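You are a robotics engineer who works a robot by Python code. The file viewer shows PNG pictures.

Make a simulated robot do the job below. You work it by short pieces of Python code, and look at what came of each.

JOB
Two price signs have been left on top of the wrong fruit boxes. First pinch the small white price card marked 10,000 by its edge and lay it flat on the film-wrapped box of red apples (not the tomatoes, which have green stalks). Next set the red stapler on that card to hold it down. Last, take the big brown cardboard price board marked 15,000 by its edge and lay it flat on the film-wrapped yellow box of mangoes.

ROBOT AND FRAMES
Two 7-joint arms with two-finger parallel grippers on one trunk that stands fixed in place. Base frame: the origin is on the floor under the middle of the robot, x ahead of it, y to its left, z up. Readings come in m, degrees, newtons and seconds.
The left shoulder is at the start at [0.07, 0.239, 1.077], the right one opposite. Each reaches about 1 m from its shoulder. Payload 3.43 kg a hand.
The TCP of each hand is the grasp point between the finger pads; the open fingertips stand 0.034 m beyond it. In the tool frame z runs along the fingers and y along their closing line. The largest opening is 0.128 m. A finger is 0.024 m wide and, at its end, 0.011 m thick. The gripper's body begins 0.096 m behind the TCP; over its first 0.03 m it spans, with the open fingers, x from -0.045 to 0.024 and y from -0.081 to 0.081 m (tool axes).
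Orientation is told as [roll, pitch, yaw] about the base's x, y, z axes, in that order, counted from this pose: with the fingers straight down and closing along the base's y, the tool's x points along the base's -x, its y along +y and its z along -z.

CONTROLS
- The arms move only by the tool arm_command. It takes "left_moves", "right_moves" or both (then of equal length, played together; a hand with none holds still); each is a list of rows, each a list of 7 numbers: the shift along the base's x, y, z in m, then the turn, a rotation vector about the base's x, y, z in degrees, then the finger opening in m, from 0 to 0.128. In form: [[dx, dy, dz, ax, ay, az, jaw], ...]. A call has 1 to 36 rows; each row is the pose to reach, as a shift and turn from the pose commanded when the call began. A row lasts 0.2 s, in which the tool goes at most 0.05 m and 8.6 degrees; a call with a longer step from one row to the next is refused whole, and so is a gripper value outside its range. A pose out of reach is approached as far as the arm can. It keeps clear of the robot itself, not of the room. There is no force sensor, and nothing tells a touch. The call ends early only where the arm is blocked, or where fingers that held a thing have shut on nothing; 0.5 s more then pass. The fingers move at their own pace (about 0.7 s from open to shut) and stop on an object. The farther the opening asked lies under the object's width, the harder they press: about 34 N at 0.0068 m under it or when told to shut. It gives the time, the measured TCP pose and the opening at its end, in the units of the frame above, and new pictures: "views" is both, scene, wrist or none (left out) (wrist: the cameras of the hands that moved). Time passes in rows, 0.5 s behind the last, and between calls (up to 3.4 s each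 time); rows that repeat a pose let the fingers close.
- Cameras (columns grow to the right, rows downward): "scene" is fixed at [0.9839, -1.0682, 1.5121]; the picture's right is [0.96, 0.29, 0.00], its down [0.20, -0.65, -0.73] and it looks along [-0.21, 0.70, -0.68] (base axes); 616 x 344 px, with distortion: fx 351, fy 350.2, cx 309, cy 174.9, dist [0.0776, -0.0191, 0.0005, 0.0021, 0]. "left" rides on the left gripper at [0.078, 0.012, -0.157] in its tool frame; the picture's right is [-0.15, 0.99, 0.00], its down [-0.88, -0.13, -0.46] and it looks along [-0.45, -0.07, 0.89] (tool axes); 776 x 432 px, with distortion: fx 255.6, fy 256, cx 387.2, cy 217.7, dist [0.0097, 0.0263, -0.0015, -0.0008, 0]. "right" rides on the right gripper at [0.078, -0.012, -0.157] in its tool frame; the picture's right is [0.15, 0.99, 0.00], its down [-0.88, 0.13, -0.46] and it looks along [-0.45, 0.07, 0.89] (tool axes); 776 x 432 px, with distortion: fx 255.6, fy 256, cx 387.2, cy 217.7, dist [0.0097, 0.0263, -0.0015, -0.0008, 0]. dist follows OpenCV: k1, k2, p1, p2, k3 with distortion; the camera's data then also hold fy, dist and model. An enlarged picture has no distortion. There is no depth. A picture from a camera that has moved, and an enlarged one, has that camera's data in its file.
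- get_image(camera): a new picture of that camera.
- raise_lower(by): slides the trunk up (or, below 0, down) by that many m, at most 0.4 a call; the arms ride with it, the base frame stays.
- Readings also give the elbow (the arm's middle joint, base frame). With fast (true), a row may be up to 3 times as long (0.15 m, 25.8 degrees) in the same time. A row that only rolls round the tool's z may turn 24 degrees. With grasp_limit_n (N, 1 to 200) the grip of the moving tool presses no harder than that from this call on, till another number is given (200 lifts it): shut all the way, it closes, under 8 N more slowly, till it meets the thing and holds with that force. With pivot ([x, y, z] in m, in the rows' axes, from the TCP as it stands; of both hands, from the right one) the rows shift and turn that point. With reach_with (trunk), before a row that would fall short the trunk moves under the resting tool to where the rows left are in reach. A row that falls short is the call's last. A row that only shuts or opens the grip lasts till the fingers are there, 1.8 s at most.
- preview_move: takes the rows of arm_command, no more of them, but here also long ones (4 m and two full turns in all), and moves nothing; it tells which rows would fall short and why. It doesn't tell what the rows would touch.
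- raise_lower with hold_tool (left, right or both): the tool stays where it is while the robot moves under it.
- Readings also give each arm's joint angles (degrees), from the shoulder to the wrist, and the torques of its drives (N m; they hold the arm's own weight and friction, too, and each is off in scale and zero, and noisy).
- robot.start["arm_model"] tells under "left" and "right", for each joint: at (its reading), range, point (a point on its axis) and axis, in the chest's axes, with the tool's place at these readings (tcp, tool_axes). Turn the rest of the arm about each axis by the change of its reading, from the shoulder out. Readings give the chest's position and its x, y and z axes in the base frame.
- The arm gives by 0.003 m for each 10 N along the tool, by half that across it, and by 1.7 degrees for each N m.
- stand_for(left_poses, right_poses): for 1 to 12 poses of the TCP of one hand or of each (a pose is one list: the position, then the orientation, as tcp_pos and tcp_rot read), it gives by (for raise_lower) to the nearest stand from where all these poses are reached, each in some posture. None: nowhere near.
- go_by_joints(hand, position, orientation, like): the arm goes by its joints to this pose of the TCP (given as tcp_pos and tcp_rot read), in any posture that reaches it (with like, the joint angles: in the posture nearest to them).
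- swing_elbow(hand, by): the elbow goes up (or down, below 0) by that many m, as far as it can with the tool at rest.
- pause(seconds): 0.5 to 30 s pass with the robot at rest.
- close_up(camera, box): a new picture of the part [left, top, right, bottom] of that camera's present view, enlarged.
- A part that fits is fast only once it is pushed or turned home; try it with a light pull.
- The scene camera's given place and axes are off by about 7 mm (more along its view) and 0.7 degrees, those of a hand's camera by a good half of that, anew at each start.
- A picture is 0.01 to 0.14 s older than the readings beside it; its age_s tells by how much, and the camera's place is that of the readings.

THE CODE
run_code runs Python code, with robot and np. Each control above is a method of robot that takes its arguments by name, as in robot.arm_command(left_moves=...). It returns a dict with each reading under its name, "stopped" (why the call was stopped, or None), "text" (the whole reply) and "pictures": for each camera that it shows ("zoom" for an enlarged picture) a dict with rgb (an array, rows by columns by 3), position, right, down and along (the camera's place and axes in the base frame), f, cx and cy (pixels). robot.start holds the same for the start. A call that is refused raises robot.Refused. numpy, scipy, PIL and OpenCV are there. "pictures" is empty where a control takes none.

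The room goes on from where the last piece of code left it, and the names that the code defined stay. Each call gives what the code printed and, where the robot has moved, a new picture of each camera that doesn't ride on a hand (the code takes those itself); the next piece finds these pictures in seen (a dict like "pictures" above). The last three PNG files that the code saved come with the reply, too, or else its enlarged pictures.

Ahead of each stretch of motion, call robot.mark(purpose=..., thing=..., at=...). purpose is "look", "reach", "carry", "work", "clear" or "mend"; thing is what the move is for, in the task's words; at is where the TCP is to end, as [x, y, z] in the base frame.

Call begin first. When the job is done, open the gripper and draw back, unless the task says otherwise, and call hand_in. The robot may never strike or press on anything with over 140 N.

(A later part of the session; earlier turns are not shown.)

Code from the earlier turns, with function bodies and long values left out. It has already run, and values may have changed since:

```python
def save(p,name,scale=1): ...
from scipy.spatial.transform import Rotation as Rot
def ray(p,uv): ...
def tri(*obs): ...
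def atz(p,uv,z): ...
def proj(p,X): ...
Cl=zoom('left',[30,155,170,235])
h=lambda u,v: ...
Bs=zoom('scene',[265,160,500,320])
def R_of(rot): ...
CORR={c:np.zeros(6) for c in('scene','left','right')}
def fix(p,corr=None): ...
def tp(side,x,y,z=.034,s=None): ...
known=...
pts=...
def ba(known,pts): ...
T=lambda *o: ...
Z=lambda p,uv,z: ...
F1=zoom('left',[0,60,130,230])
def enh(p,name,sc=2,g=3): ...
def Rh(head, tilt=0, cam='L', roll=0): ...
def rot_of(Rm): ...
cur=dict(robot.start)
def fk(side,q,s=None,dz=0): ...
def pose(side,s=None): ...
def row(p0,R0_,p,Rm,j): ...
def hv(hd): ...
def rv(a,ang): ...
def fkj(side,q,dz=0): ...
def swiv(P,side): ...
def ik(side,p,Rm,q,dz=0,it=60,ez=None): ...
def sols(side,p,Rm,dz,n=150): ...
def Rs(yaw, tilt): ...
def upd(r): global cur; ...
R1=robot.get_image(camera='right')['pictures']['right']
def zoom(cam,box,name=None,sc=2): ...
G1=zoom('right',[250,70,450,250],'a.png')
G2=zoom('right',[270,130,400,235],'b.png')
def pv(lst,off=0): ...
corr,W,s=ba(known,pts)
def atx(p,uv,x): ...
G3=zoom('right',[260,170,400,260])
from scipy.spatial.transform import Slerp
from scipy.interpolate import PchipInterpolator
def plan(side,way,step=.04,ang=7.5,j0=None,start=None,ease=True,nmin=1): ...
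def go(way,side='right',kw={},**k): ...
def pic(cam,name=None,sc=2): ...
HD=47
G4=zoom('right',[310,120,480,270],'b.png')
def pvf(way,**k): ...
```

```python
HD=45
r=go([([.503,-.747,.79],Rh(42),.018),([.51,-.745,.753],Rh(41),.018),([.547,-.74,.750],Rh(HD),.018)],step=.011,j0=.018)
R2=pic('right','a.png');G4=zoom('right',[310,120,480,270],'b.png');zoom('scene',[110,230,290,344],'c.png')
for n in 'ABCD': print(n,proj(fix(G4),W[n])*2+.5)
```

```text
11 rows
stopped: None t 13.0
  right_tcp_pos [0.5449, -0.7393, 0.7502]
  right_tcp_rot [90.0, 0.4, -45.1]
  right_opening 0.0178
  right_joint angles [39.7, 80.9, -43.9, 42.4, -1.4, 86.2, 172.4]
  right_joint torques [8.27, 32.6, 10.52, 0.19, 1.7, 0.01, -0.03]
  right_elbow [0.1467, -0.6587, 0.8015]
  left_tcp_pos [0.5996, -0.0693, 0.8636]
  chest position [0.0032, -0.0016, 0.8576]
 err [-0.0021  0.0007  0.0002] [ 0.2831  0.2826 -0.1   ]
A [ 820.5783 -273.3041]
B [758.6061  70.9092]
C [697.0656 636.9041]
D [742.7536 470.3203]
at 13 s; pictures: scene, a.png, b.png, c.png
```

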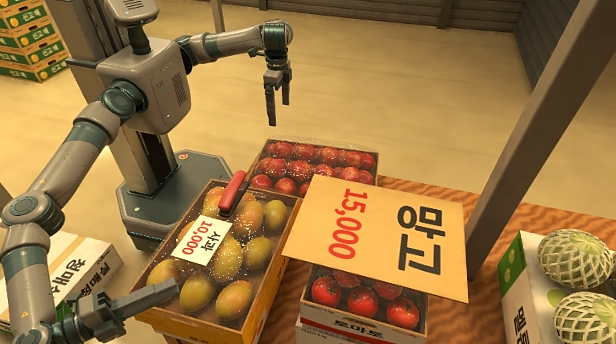

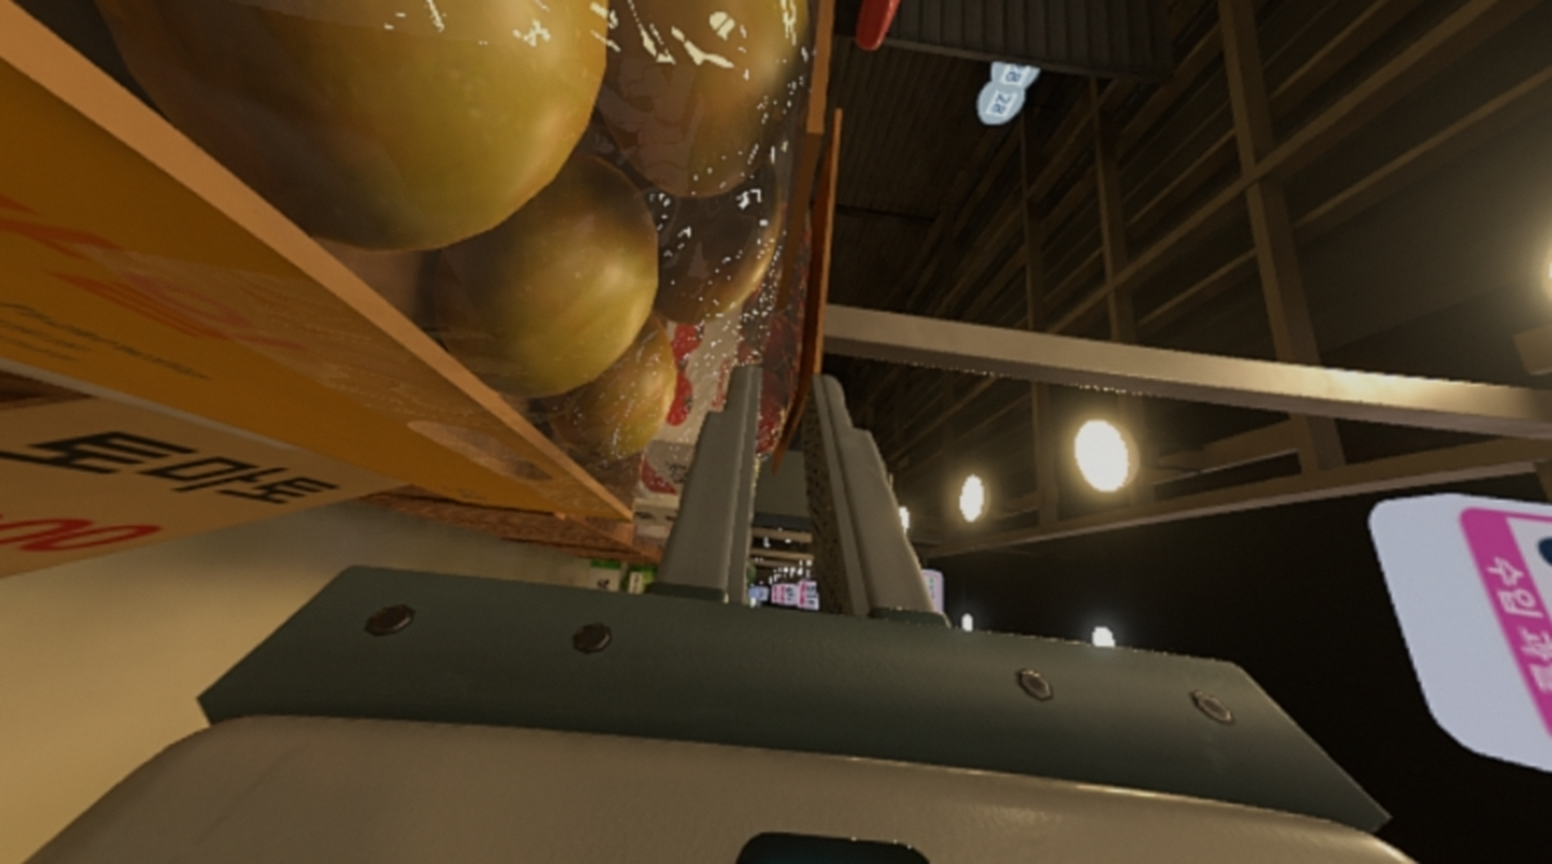

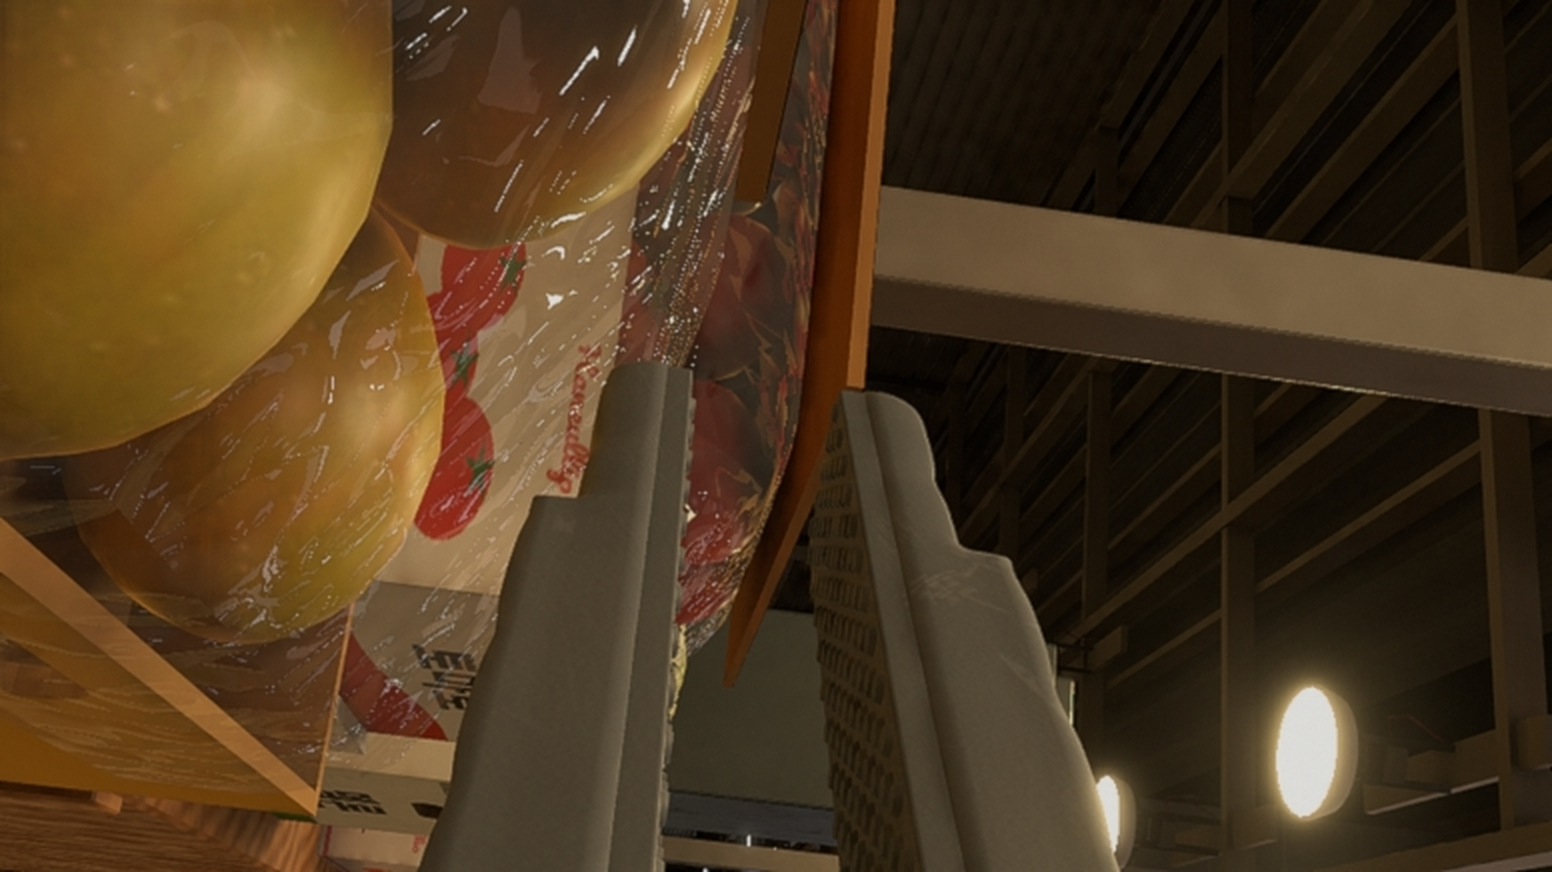

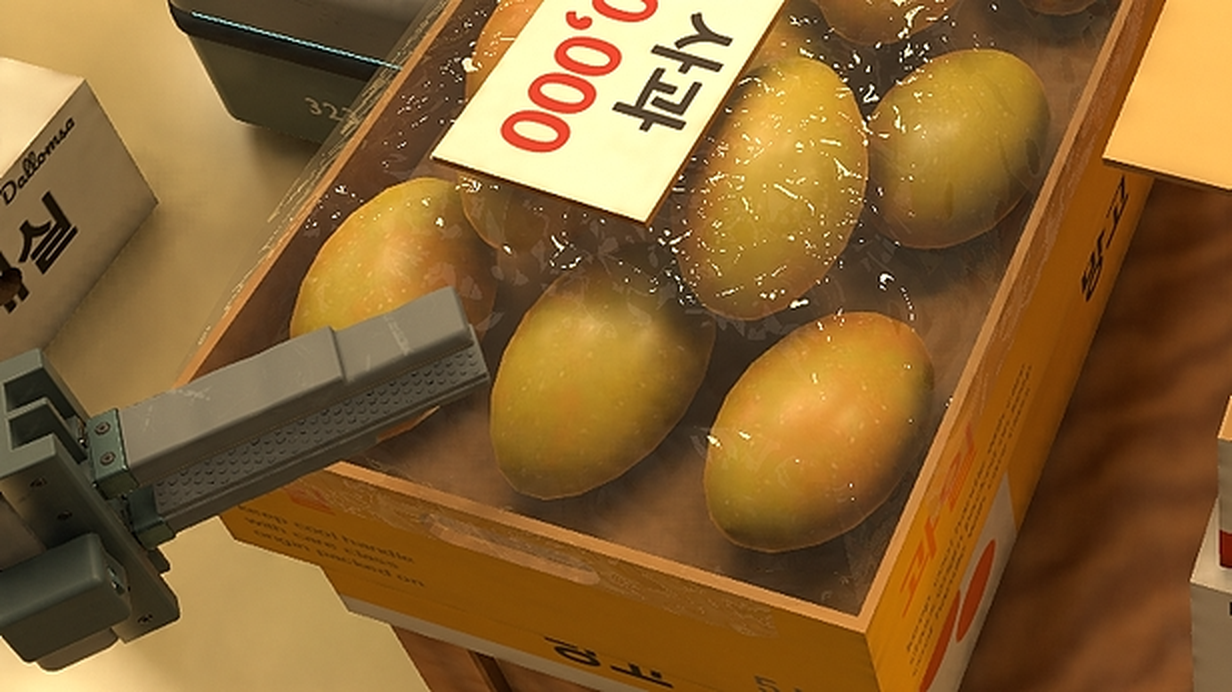

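```python
Cs2=zoom('scene',[150,165,290,280],'a.png')
L2=pic('left','b.png')
G5=zoom('right',[330,0,480,170],'c.png')
```

```text
at 13 s; pictures: a.png, b.png, c.png
```

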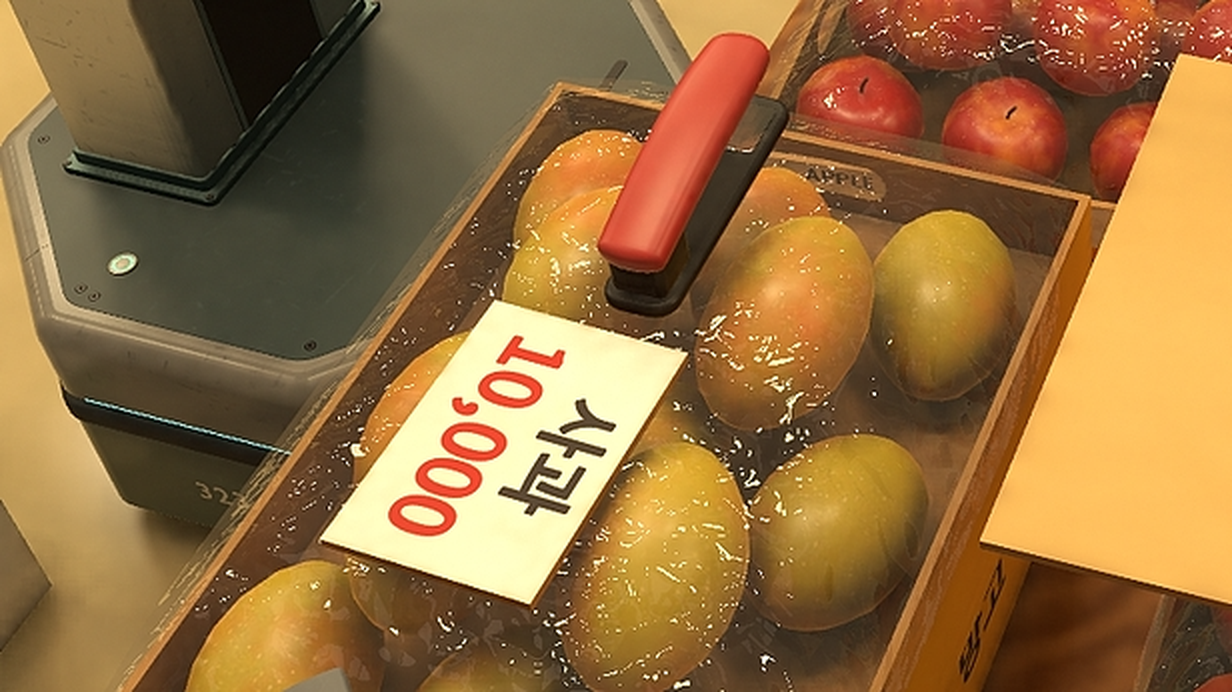

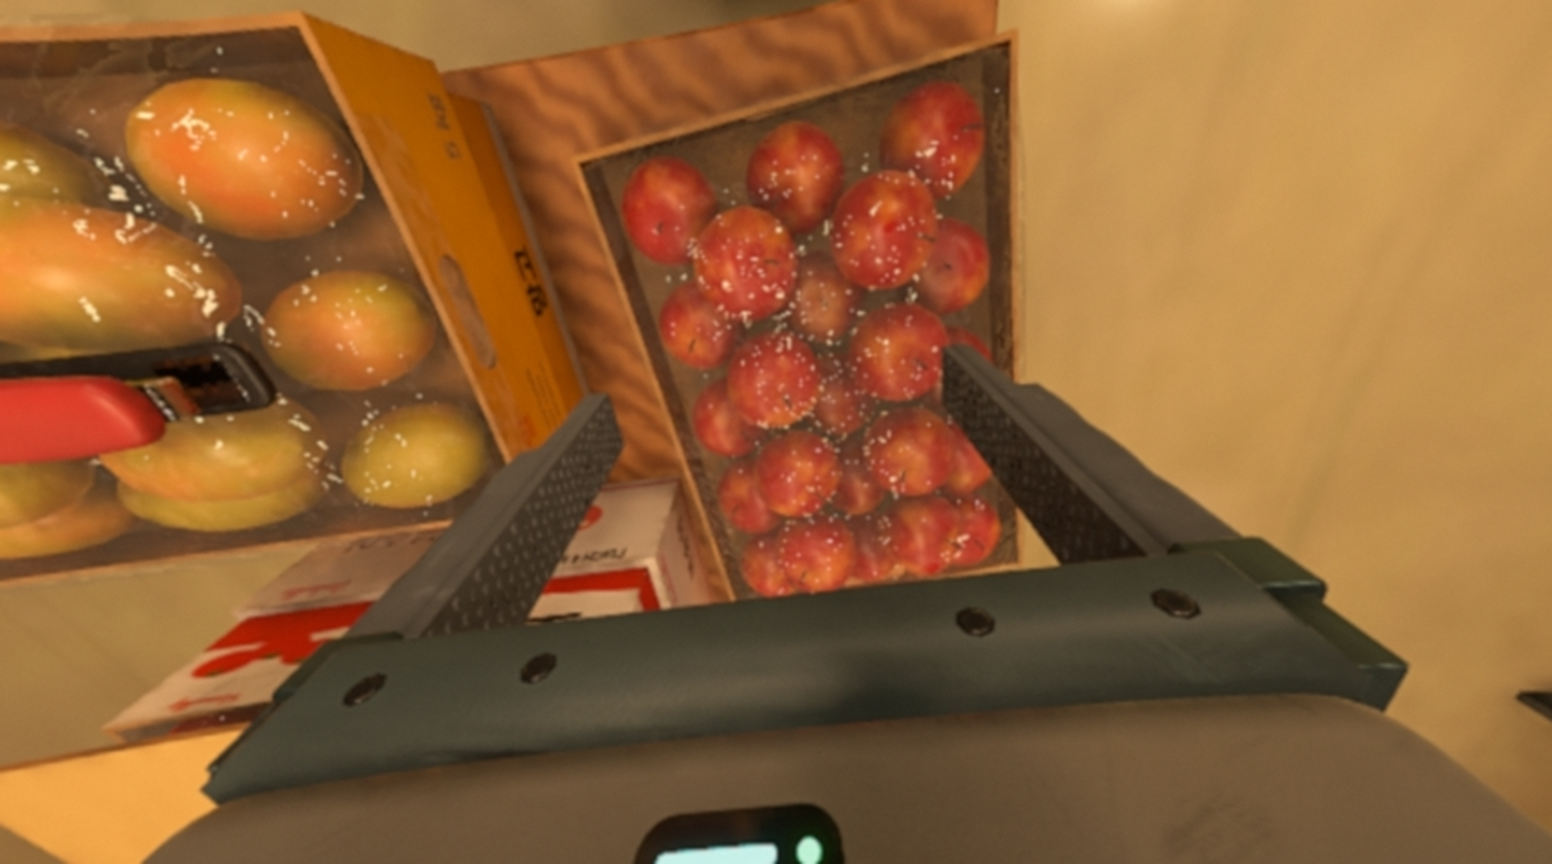

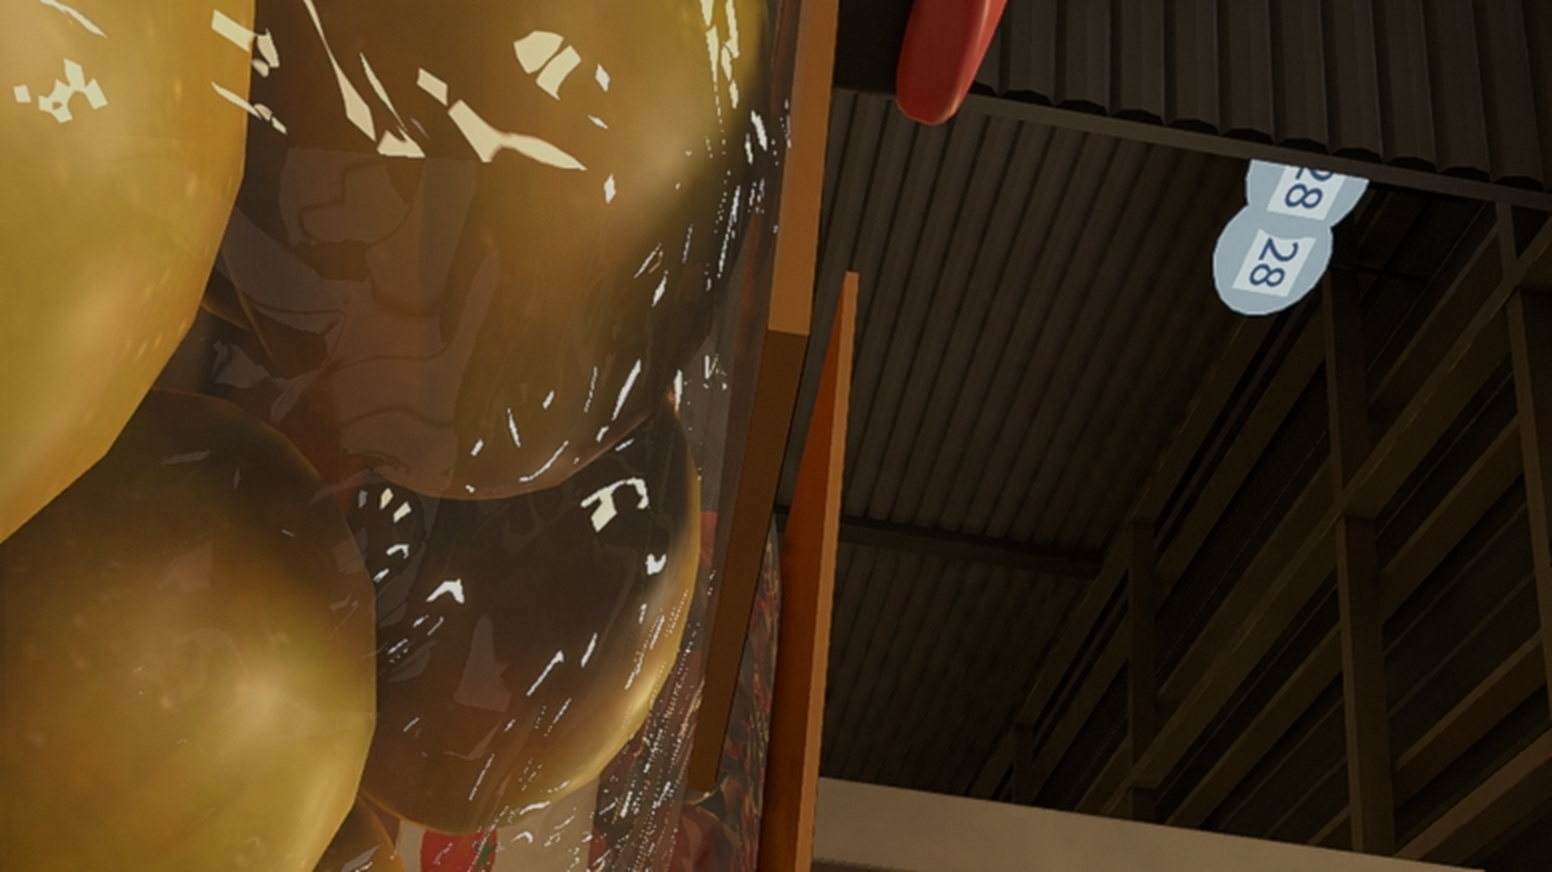

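```python
for n,uv in zip('ABCD',[(498,300),(687,352),(532,602),(320,538)]): print(n,Z(Cs2,h(*uv),.7505))
print('D',T((Cs2,h(320,538)),(G5,h(808,336))),'C',T((Cs2,h(532,602)),(G5,h(714,791))))
print('Dbot',atx(G5,h(768,330),.512))
print(fix(G4)['position'])
for uv in [(737,200),(690,360),(500,620),(440,700),(330,790)]:
    print([atx(G4,h(*uv),x) for x in (.62,.65,.68,.71)])
G6=zoom('right',[300,120,420,270]);enh(G6,'a.png',g=2.5)
```

```text
A [ 0.5156 -0.5067  0.7505]
B [ 0.6136 -0.5102  0.7505]
C [ 0.6096 -0.6496  0.7505]
D [ 0.509  -0.6467  0.7505]
D (array([ 0.5091, -0.6468,  0.7505]), [0.0001, 0.0001]) C (array([ 0.6096, -0.6496,  0.7508]), [0.0001, 0.0001])
Dbot [ 0.512  -0.6437  0.7457]
[ 0.3823 -0.7878  0.7378]
[array([ 0.62  , -0.6439,  0.7463]), array([ 0.65  , -0.6258,  0.7474]), array([ 0.68  , -0.6076,  0.7485]), array([ 0.71  , -0.5895,  0.7496])]
[array([ 0.62  , -0.6766,  0.7414]), array([ 0.65  , -0.6625,  0.7418]), array([ 0.68  , -0.6485,  0.7423]), array([ 0.71  , -0.6345,  0.7428])]
[array([ 0.62  , -0.7271,  0.7157]), array([ 0.65  , -0.7194,  0.713 ]), array([ 0.68  , -0.7117,  0.7102]), array([ 0.71  , -0.7041,  0.7074])]
[array([ 0.62  , -0.7414,  0.7083]), array([ 0.65  , -0.7355,  0.7045]), array([ 0.68  , -0.7296,  0.7008]), array([ 0.71  , -0.7238,  0.6971])]
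[array([ 0.62  , -0.7576,  0.6937]), array([ 0.65  , -0.7537,  0.6881]), array([ 0.68  , -0.7499,  0.6826]), array([ 0.71  , -0.7461,  0.677 ])]
at 13 s; pictures: a.png
```

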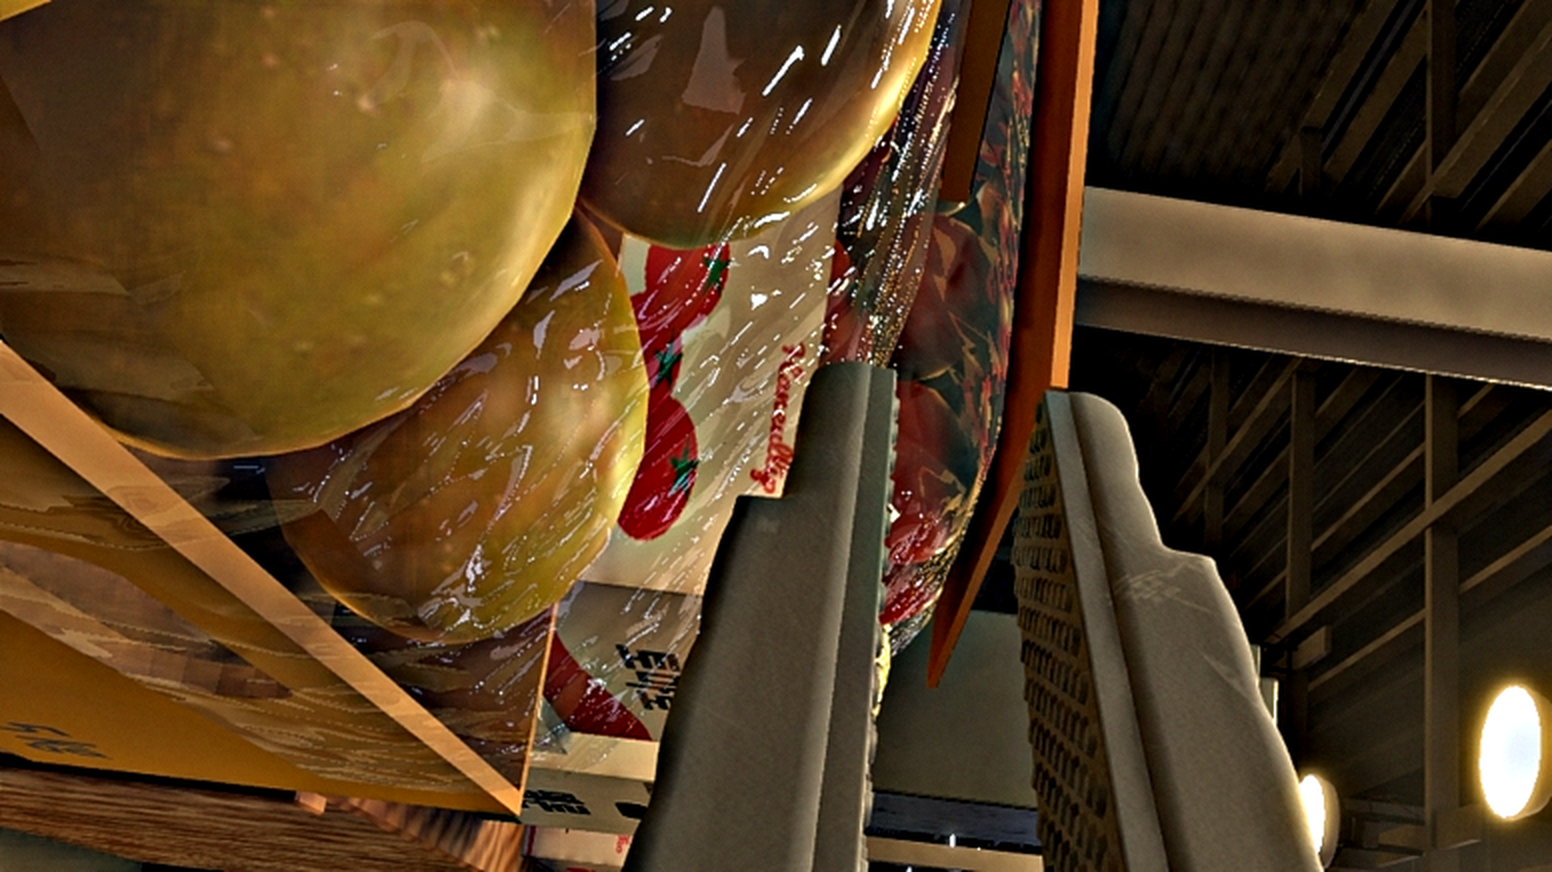

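```python
def tcp_for_tip(xy,hd,tilt,z):
    off=.034*np.cos(np.radians(tilt))-.020*np.sin(np.radians(tilt))
    return np.array([xy[0],xy[1],z])-off*hv(hd)
for hd in (35,40,45):
  for up in (0,.08,.12,.16):
    o=np.array([0,0,-up]);a=tcp_for_tip((.556,-.584),hd,30,.783);b=tcp_for_tip((.503,-.637),hd,30,.783)
    g=np.array([.475,-.678,.75])-.034*hv(hd)
    way=[(a+[-.01,-.01,.03]+o,Rh(hd,28),.018),(a+o,Rh(hd,30),.018),(b+o,Rh(hd,30),.018),(b+[-.01,-.01,.02]+o,Rh(hd,28),.018),(g-.045*hv(hd)+[0,0,.03]+o,Rh(hd,5),.018),(g-.045*hv(hd)+o,Rh(hd),.018),(g+o,Rh(hd),.018)]
    print(hd,up,pvf(way,step=.02,ang=6))
```

```text
35 0 (31, 'every row is in reach')
35 0.08 (27, 'every row is in reach')
35 0.12 (28, 'every row is in reach')
35 0.16 (29, 'every row is in reach')
40 0 (31, 'every row is in reach')
40 0.08 (27, 'every row is in reach')
40 0.12 (28, 'every row is in reach')
40 0.16 (29, 'every row is in reach')
45 0 (31, 'every row is in reach')
45 0.08 (27, 'every row is in reach')
45 0.12 (28, 'every row is in reach')
45 0.16 (29, 'every row is in reach')
at 13 s; pictures: scene
```

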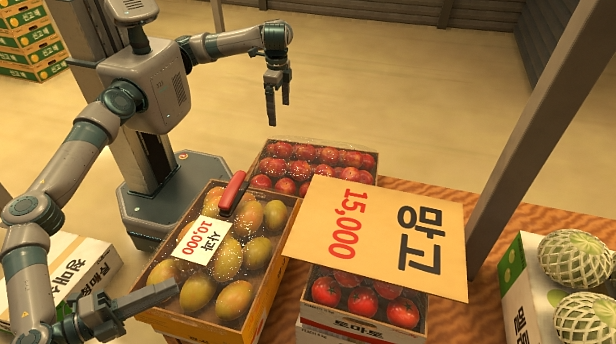

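```python
HD=42
a=tcp_for_tip((.556,-.584),HD,30,.783);b=tcp_for_tip((.503,-.637),HD,30,.783)
robot.mark(purpose='mend',thing='small white price card marked 10,000',at=[float(v) for v in a])
r=upd(robot.raise_lower(by=.14))
r=go([(a+[-.005,-.025,.045],Rh(HD,26),.018),(a+[0,0,.009],Rh(HD,30),.018)],step=.025,ang=6,j0=.018)
R3=pic('right','a.png');G7=zoom('right',[290,110,460,270],'b.png');Cs3=zoom('scene',[150,165,290,280],'c.png')
```

```text
stopped: None t 15.3
  right_tcp_pos [0.5443, -0.738, 0.8904]
  right_tcp_rot [90.0, 0.4, -45.1]
  right_opening 0.0178
  right_joint angles [39.8, 80.9, -44.3, 42.5, -1.1, 86.2, 172.2]
  right_joint torques [8.41, 32.83, 10.8, 0.26, 1.76, 0.02, 0.07]
  right_elbow [0.1483, -0.6583, 0.9414]
  left_tcp_pos [0.599, -0.0699, 1.003]
  chest position [0.0042, -0.0036, 0.9965]
8 rows
stopped: None t 17.4
  right_tcp_pos [0.5394, -0.5977, 0.7926]
  right_tcp_rot [60.2, -0.3, -48.0]
  right_opening 0.0178
  right_joint angles [8.3, 100.5, -35.9, 90.0, -4.0, 42.5, 170.8]
  right_joint torques [6.79, 37.01, 12.92, -1.74, 1.13, 0.02, 0.0]
  right_elbow [0.0857, -0.6631, 1.0588]
  left_tcp_pos [0.5992, -0.0704, 1.0035]
  chest position [0.0041, -0.0033, 0.9969]
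 err [-0.0021 -0.0007  0.0006] [-0.0891 -0.3494  0.0005]
at 17 s; pictures: scene, a.png, b.png, c.png
```

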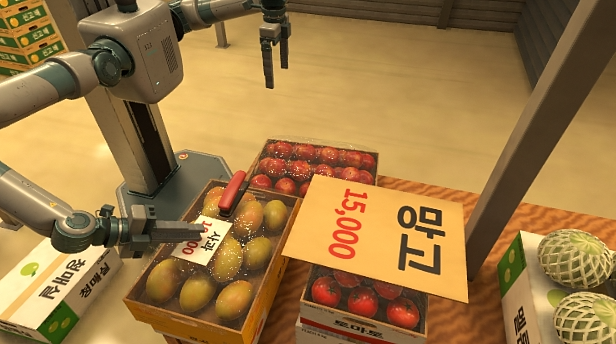

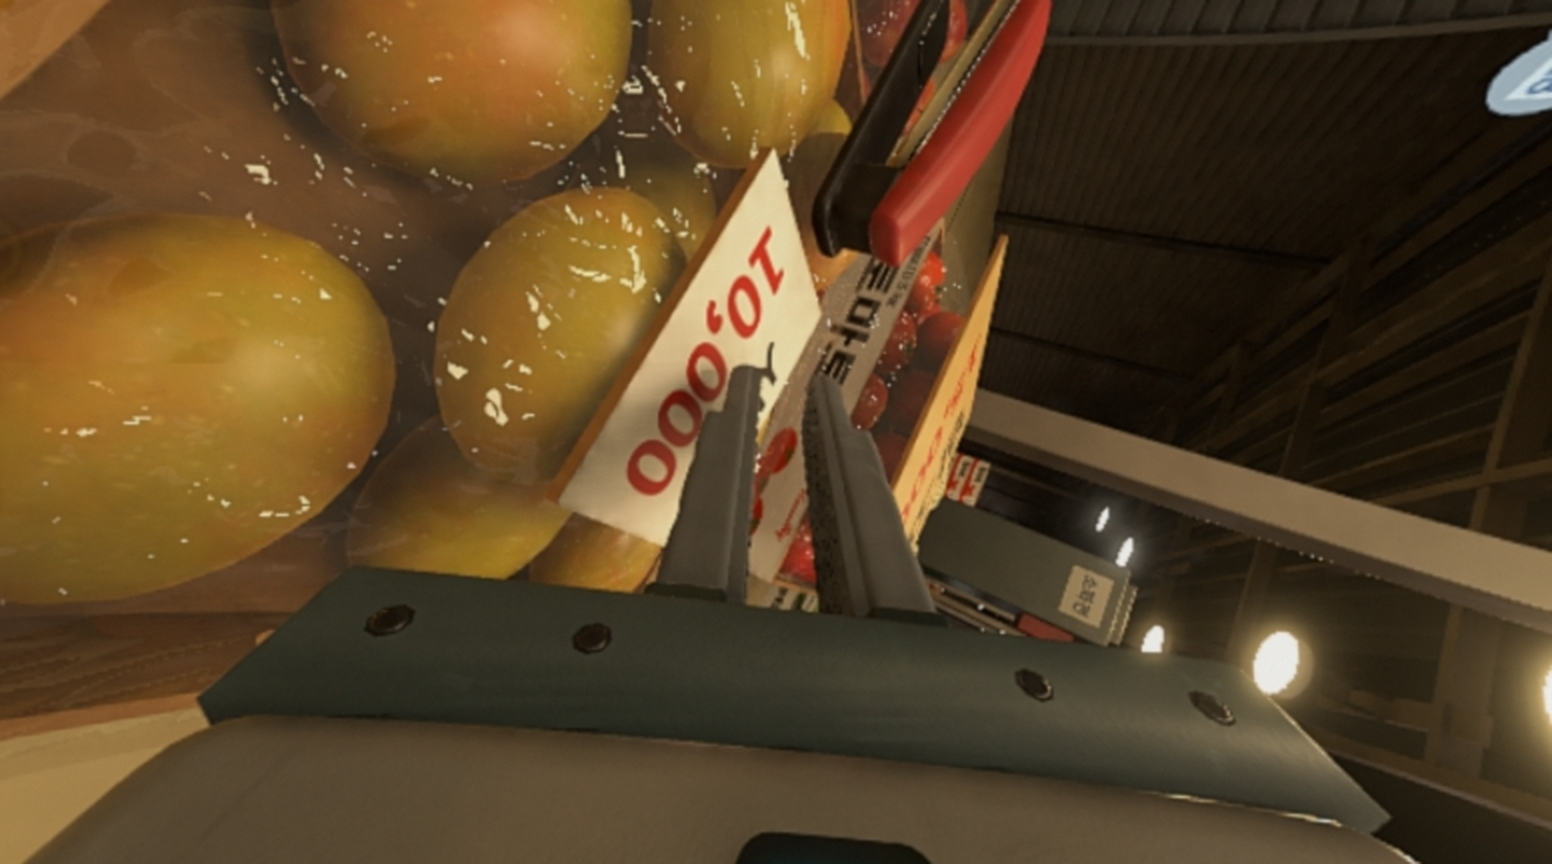

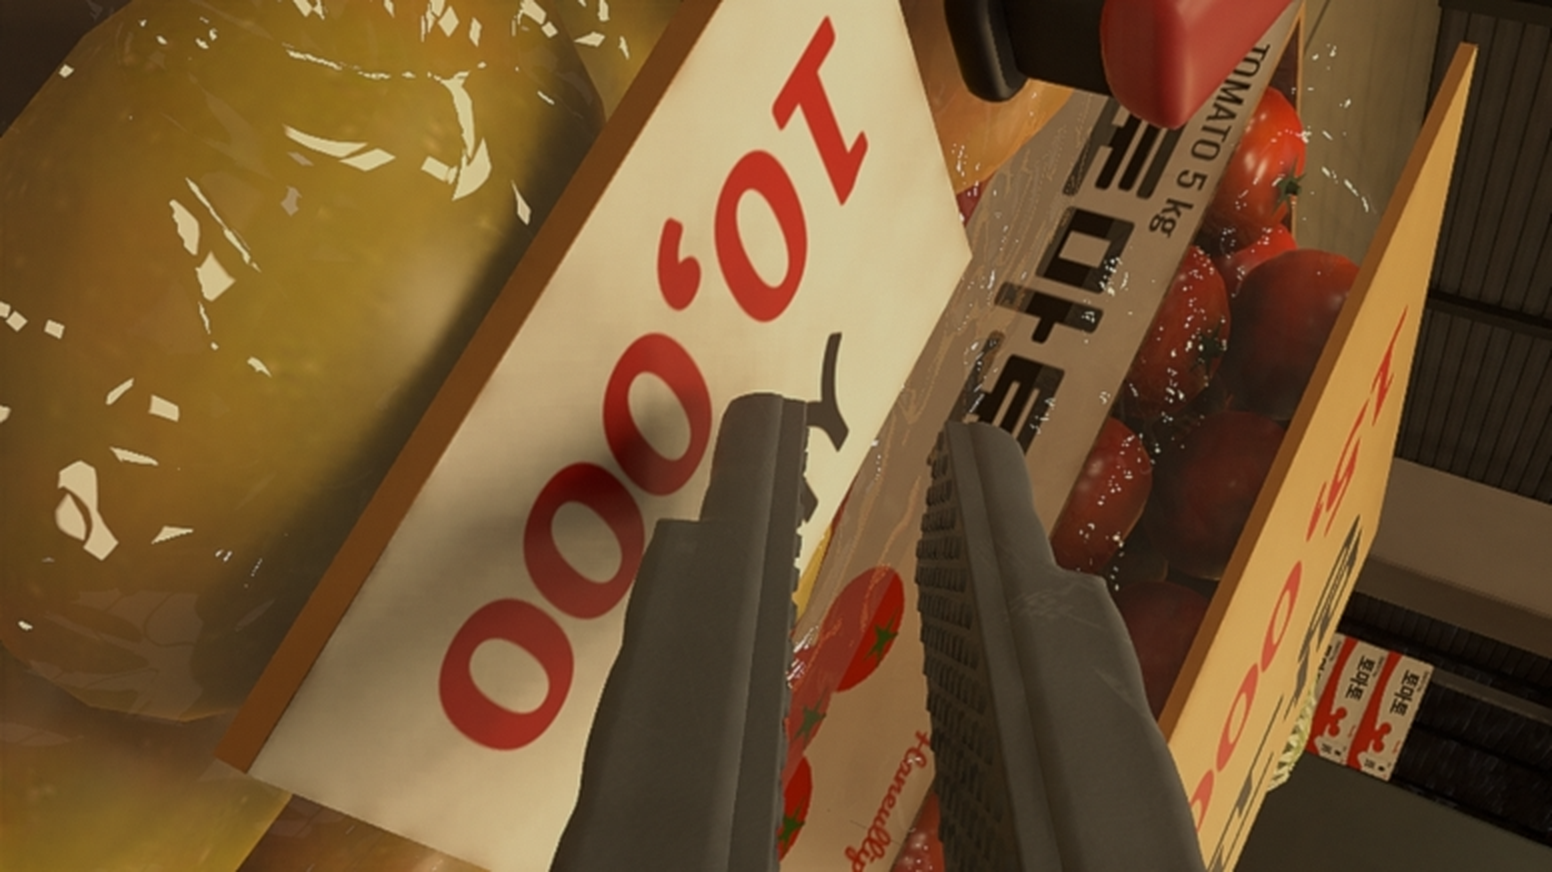

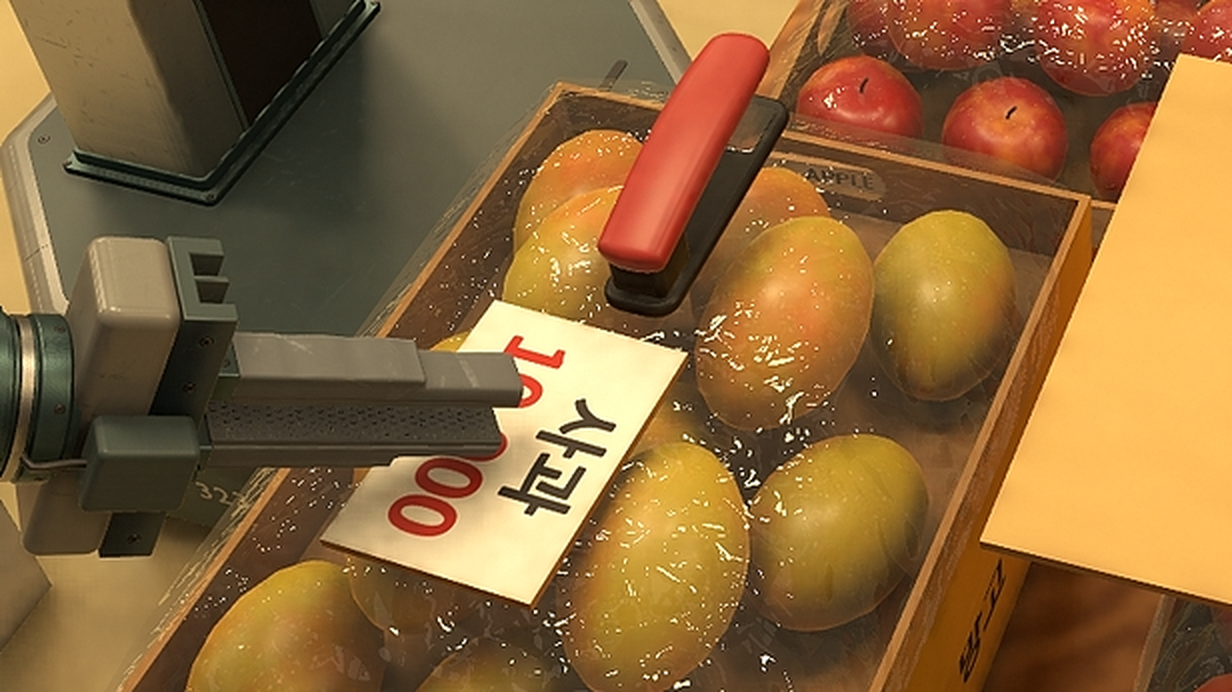

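```python
print('D',T((Cs3,h(320,538)),(G7,h(247,772))),'B',T((Cs3,h(687,352)),(G7,h(972,258))),'A',T((Cs3,h(498,300)),(R3,h(773,148))))
p,Rm=pose('right')
r=go([(np.r_[p[:2],.782],Rh(HD,30),.018)],step=.004,j0=.018)
G8=zoom('right',[290,110,460,270],'b.png')
print('D',T((Cs3,h(320,538)),(G7,h(247,772))))
```

```text
D (array([ 0.5086, -0.6465,  0.7499]), [0.0001, 0.0001]) B (array([ 0.6138, -0.5109,  0.7503]), [0.0007, 0.0007]) A (array([ 0.5148, -0.5061,  0.7487]), [0.0006, 0.0006])
3 rows
stopped: None t 18.5
  right_tcp_pos [0.5416, -0.5968, 0.7856]
  right_tcp_rot [60.0, -0.1, -48.0]
  right_opening 0.0171
  right_joint angles [1.6, 101.3, -31.7, 89.6, -0.4, 42.3, 167.8]
  right_joint torques [4.94, 34.22, 8.98, -1.91, -0.09, -0.06, -0.03]
  right_elbow [0.0944, -0.6624, 1.0616]
  left_tcp_pos [0.5983, -0.0707, 1.0026]
  chest position [0.0036, -0.0024, 0.9966]
 err [0.0022 0.0009 0.0036] [-0.0743 -0.0669  0.    ]
D (array([ 0.5086, -0.6465,  0.7499]), [0.0001, 0.0001])
at 19 s; pictures: scene, b.png
```

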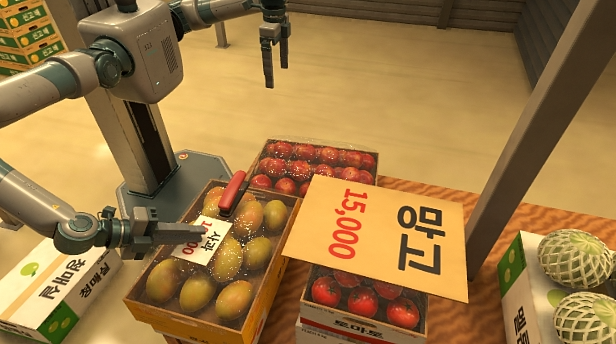

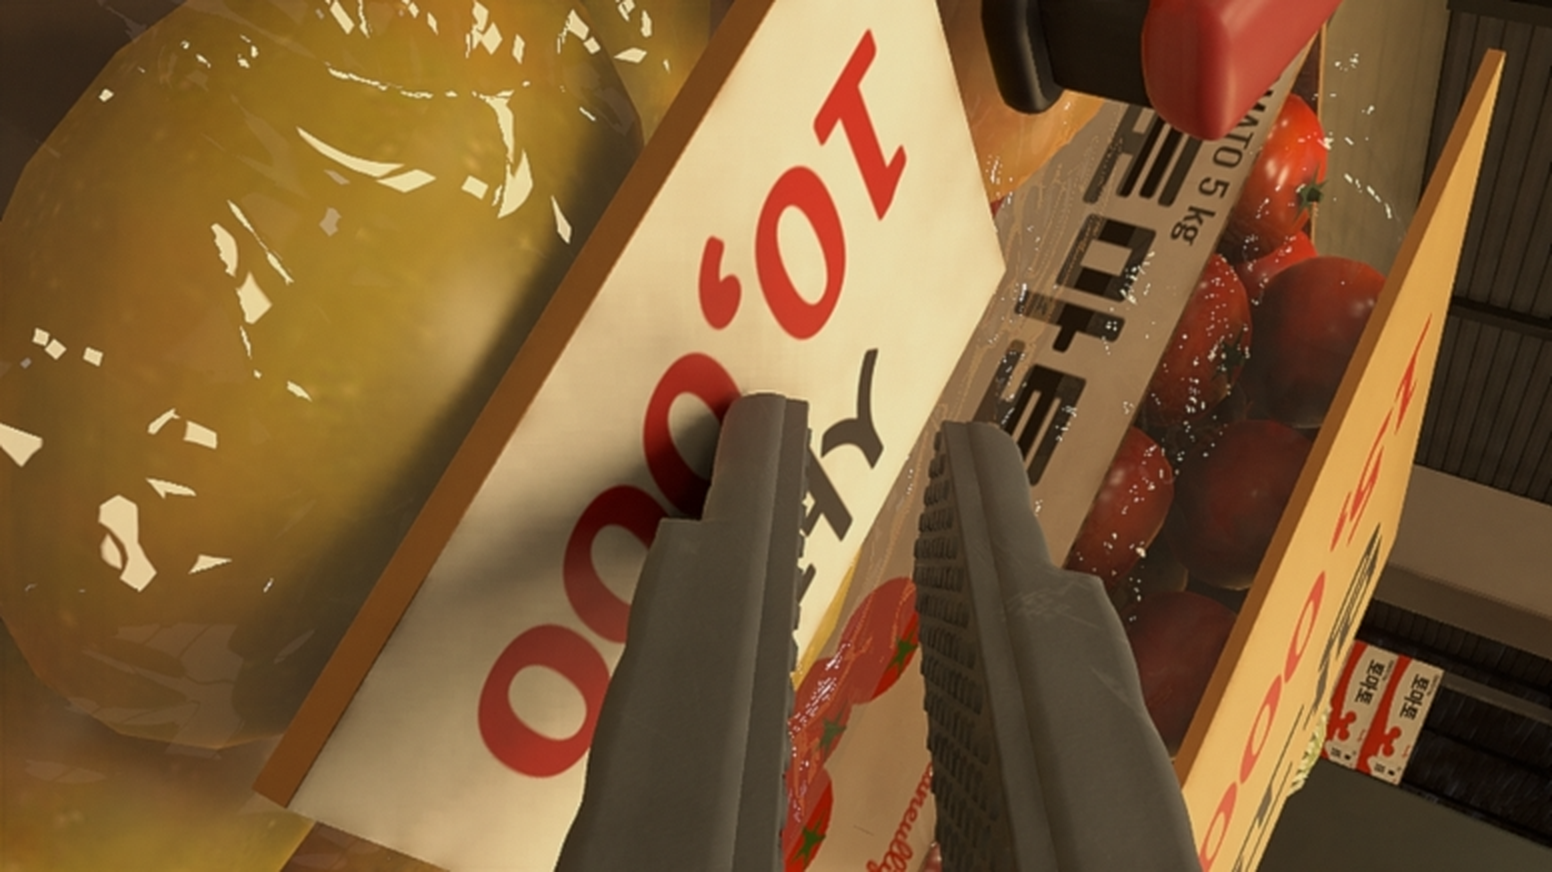

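```python
CMD=(np.array([.5415,-.597,.7814]),Rh(HD,30))
def mv(way,**k):
    global CMD
    r=go(way,start=CMD,**k)
    if r is not None: CMD=(np.array(way[-1][0],float),way[-1][1]) if not r['stopped'] else pose('right')
    return r
b=np.array([.4905,-.648,.7825])
robot.mark(purpose='mend',thing='small white price card marked 10,000',at=b.tolist())
r=mv([(b,Rh(HD,30),.018)],step=.012,j0=.018)
R4=pic('right','a.png');G9=zoom('right',[290,110,460,270],'b.png');Cs4=zoom('scene',[120,180,260,295],'c.png')
```

```text
7 rows
stopped: None t 20.3
  right_tcp_pos [0.491, -0.6467, 0.7852]
  right_tcp_rot [60.2, 0.2, -47.9]
  right_opening 0.0173
  right_joint angles [5.7, 105.7, -45.4, 84.8, 11.4, 51.7, 155.8]
  right_joint torques [4.63, 37.51, 9.17, -3.8, 0.1, 0.01, 0.09]
  right_elbow [0.0847, -0.6585, 1.0938]
  left_tcp_pos [0.5985, -0.071, 1.0024]
  chest position [0.0038, -0.0027, 0.9967]
 err [0.0005 0.0013 0.0027] [ 0.2825 -0.0146  0.0997]
at 20 s; pictures: scene, a.png, b.png, c.png
```

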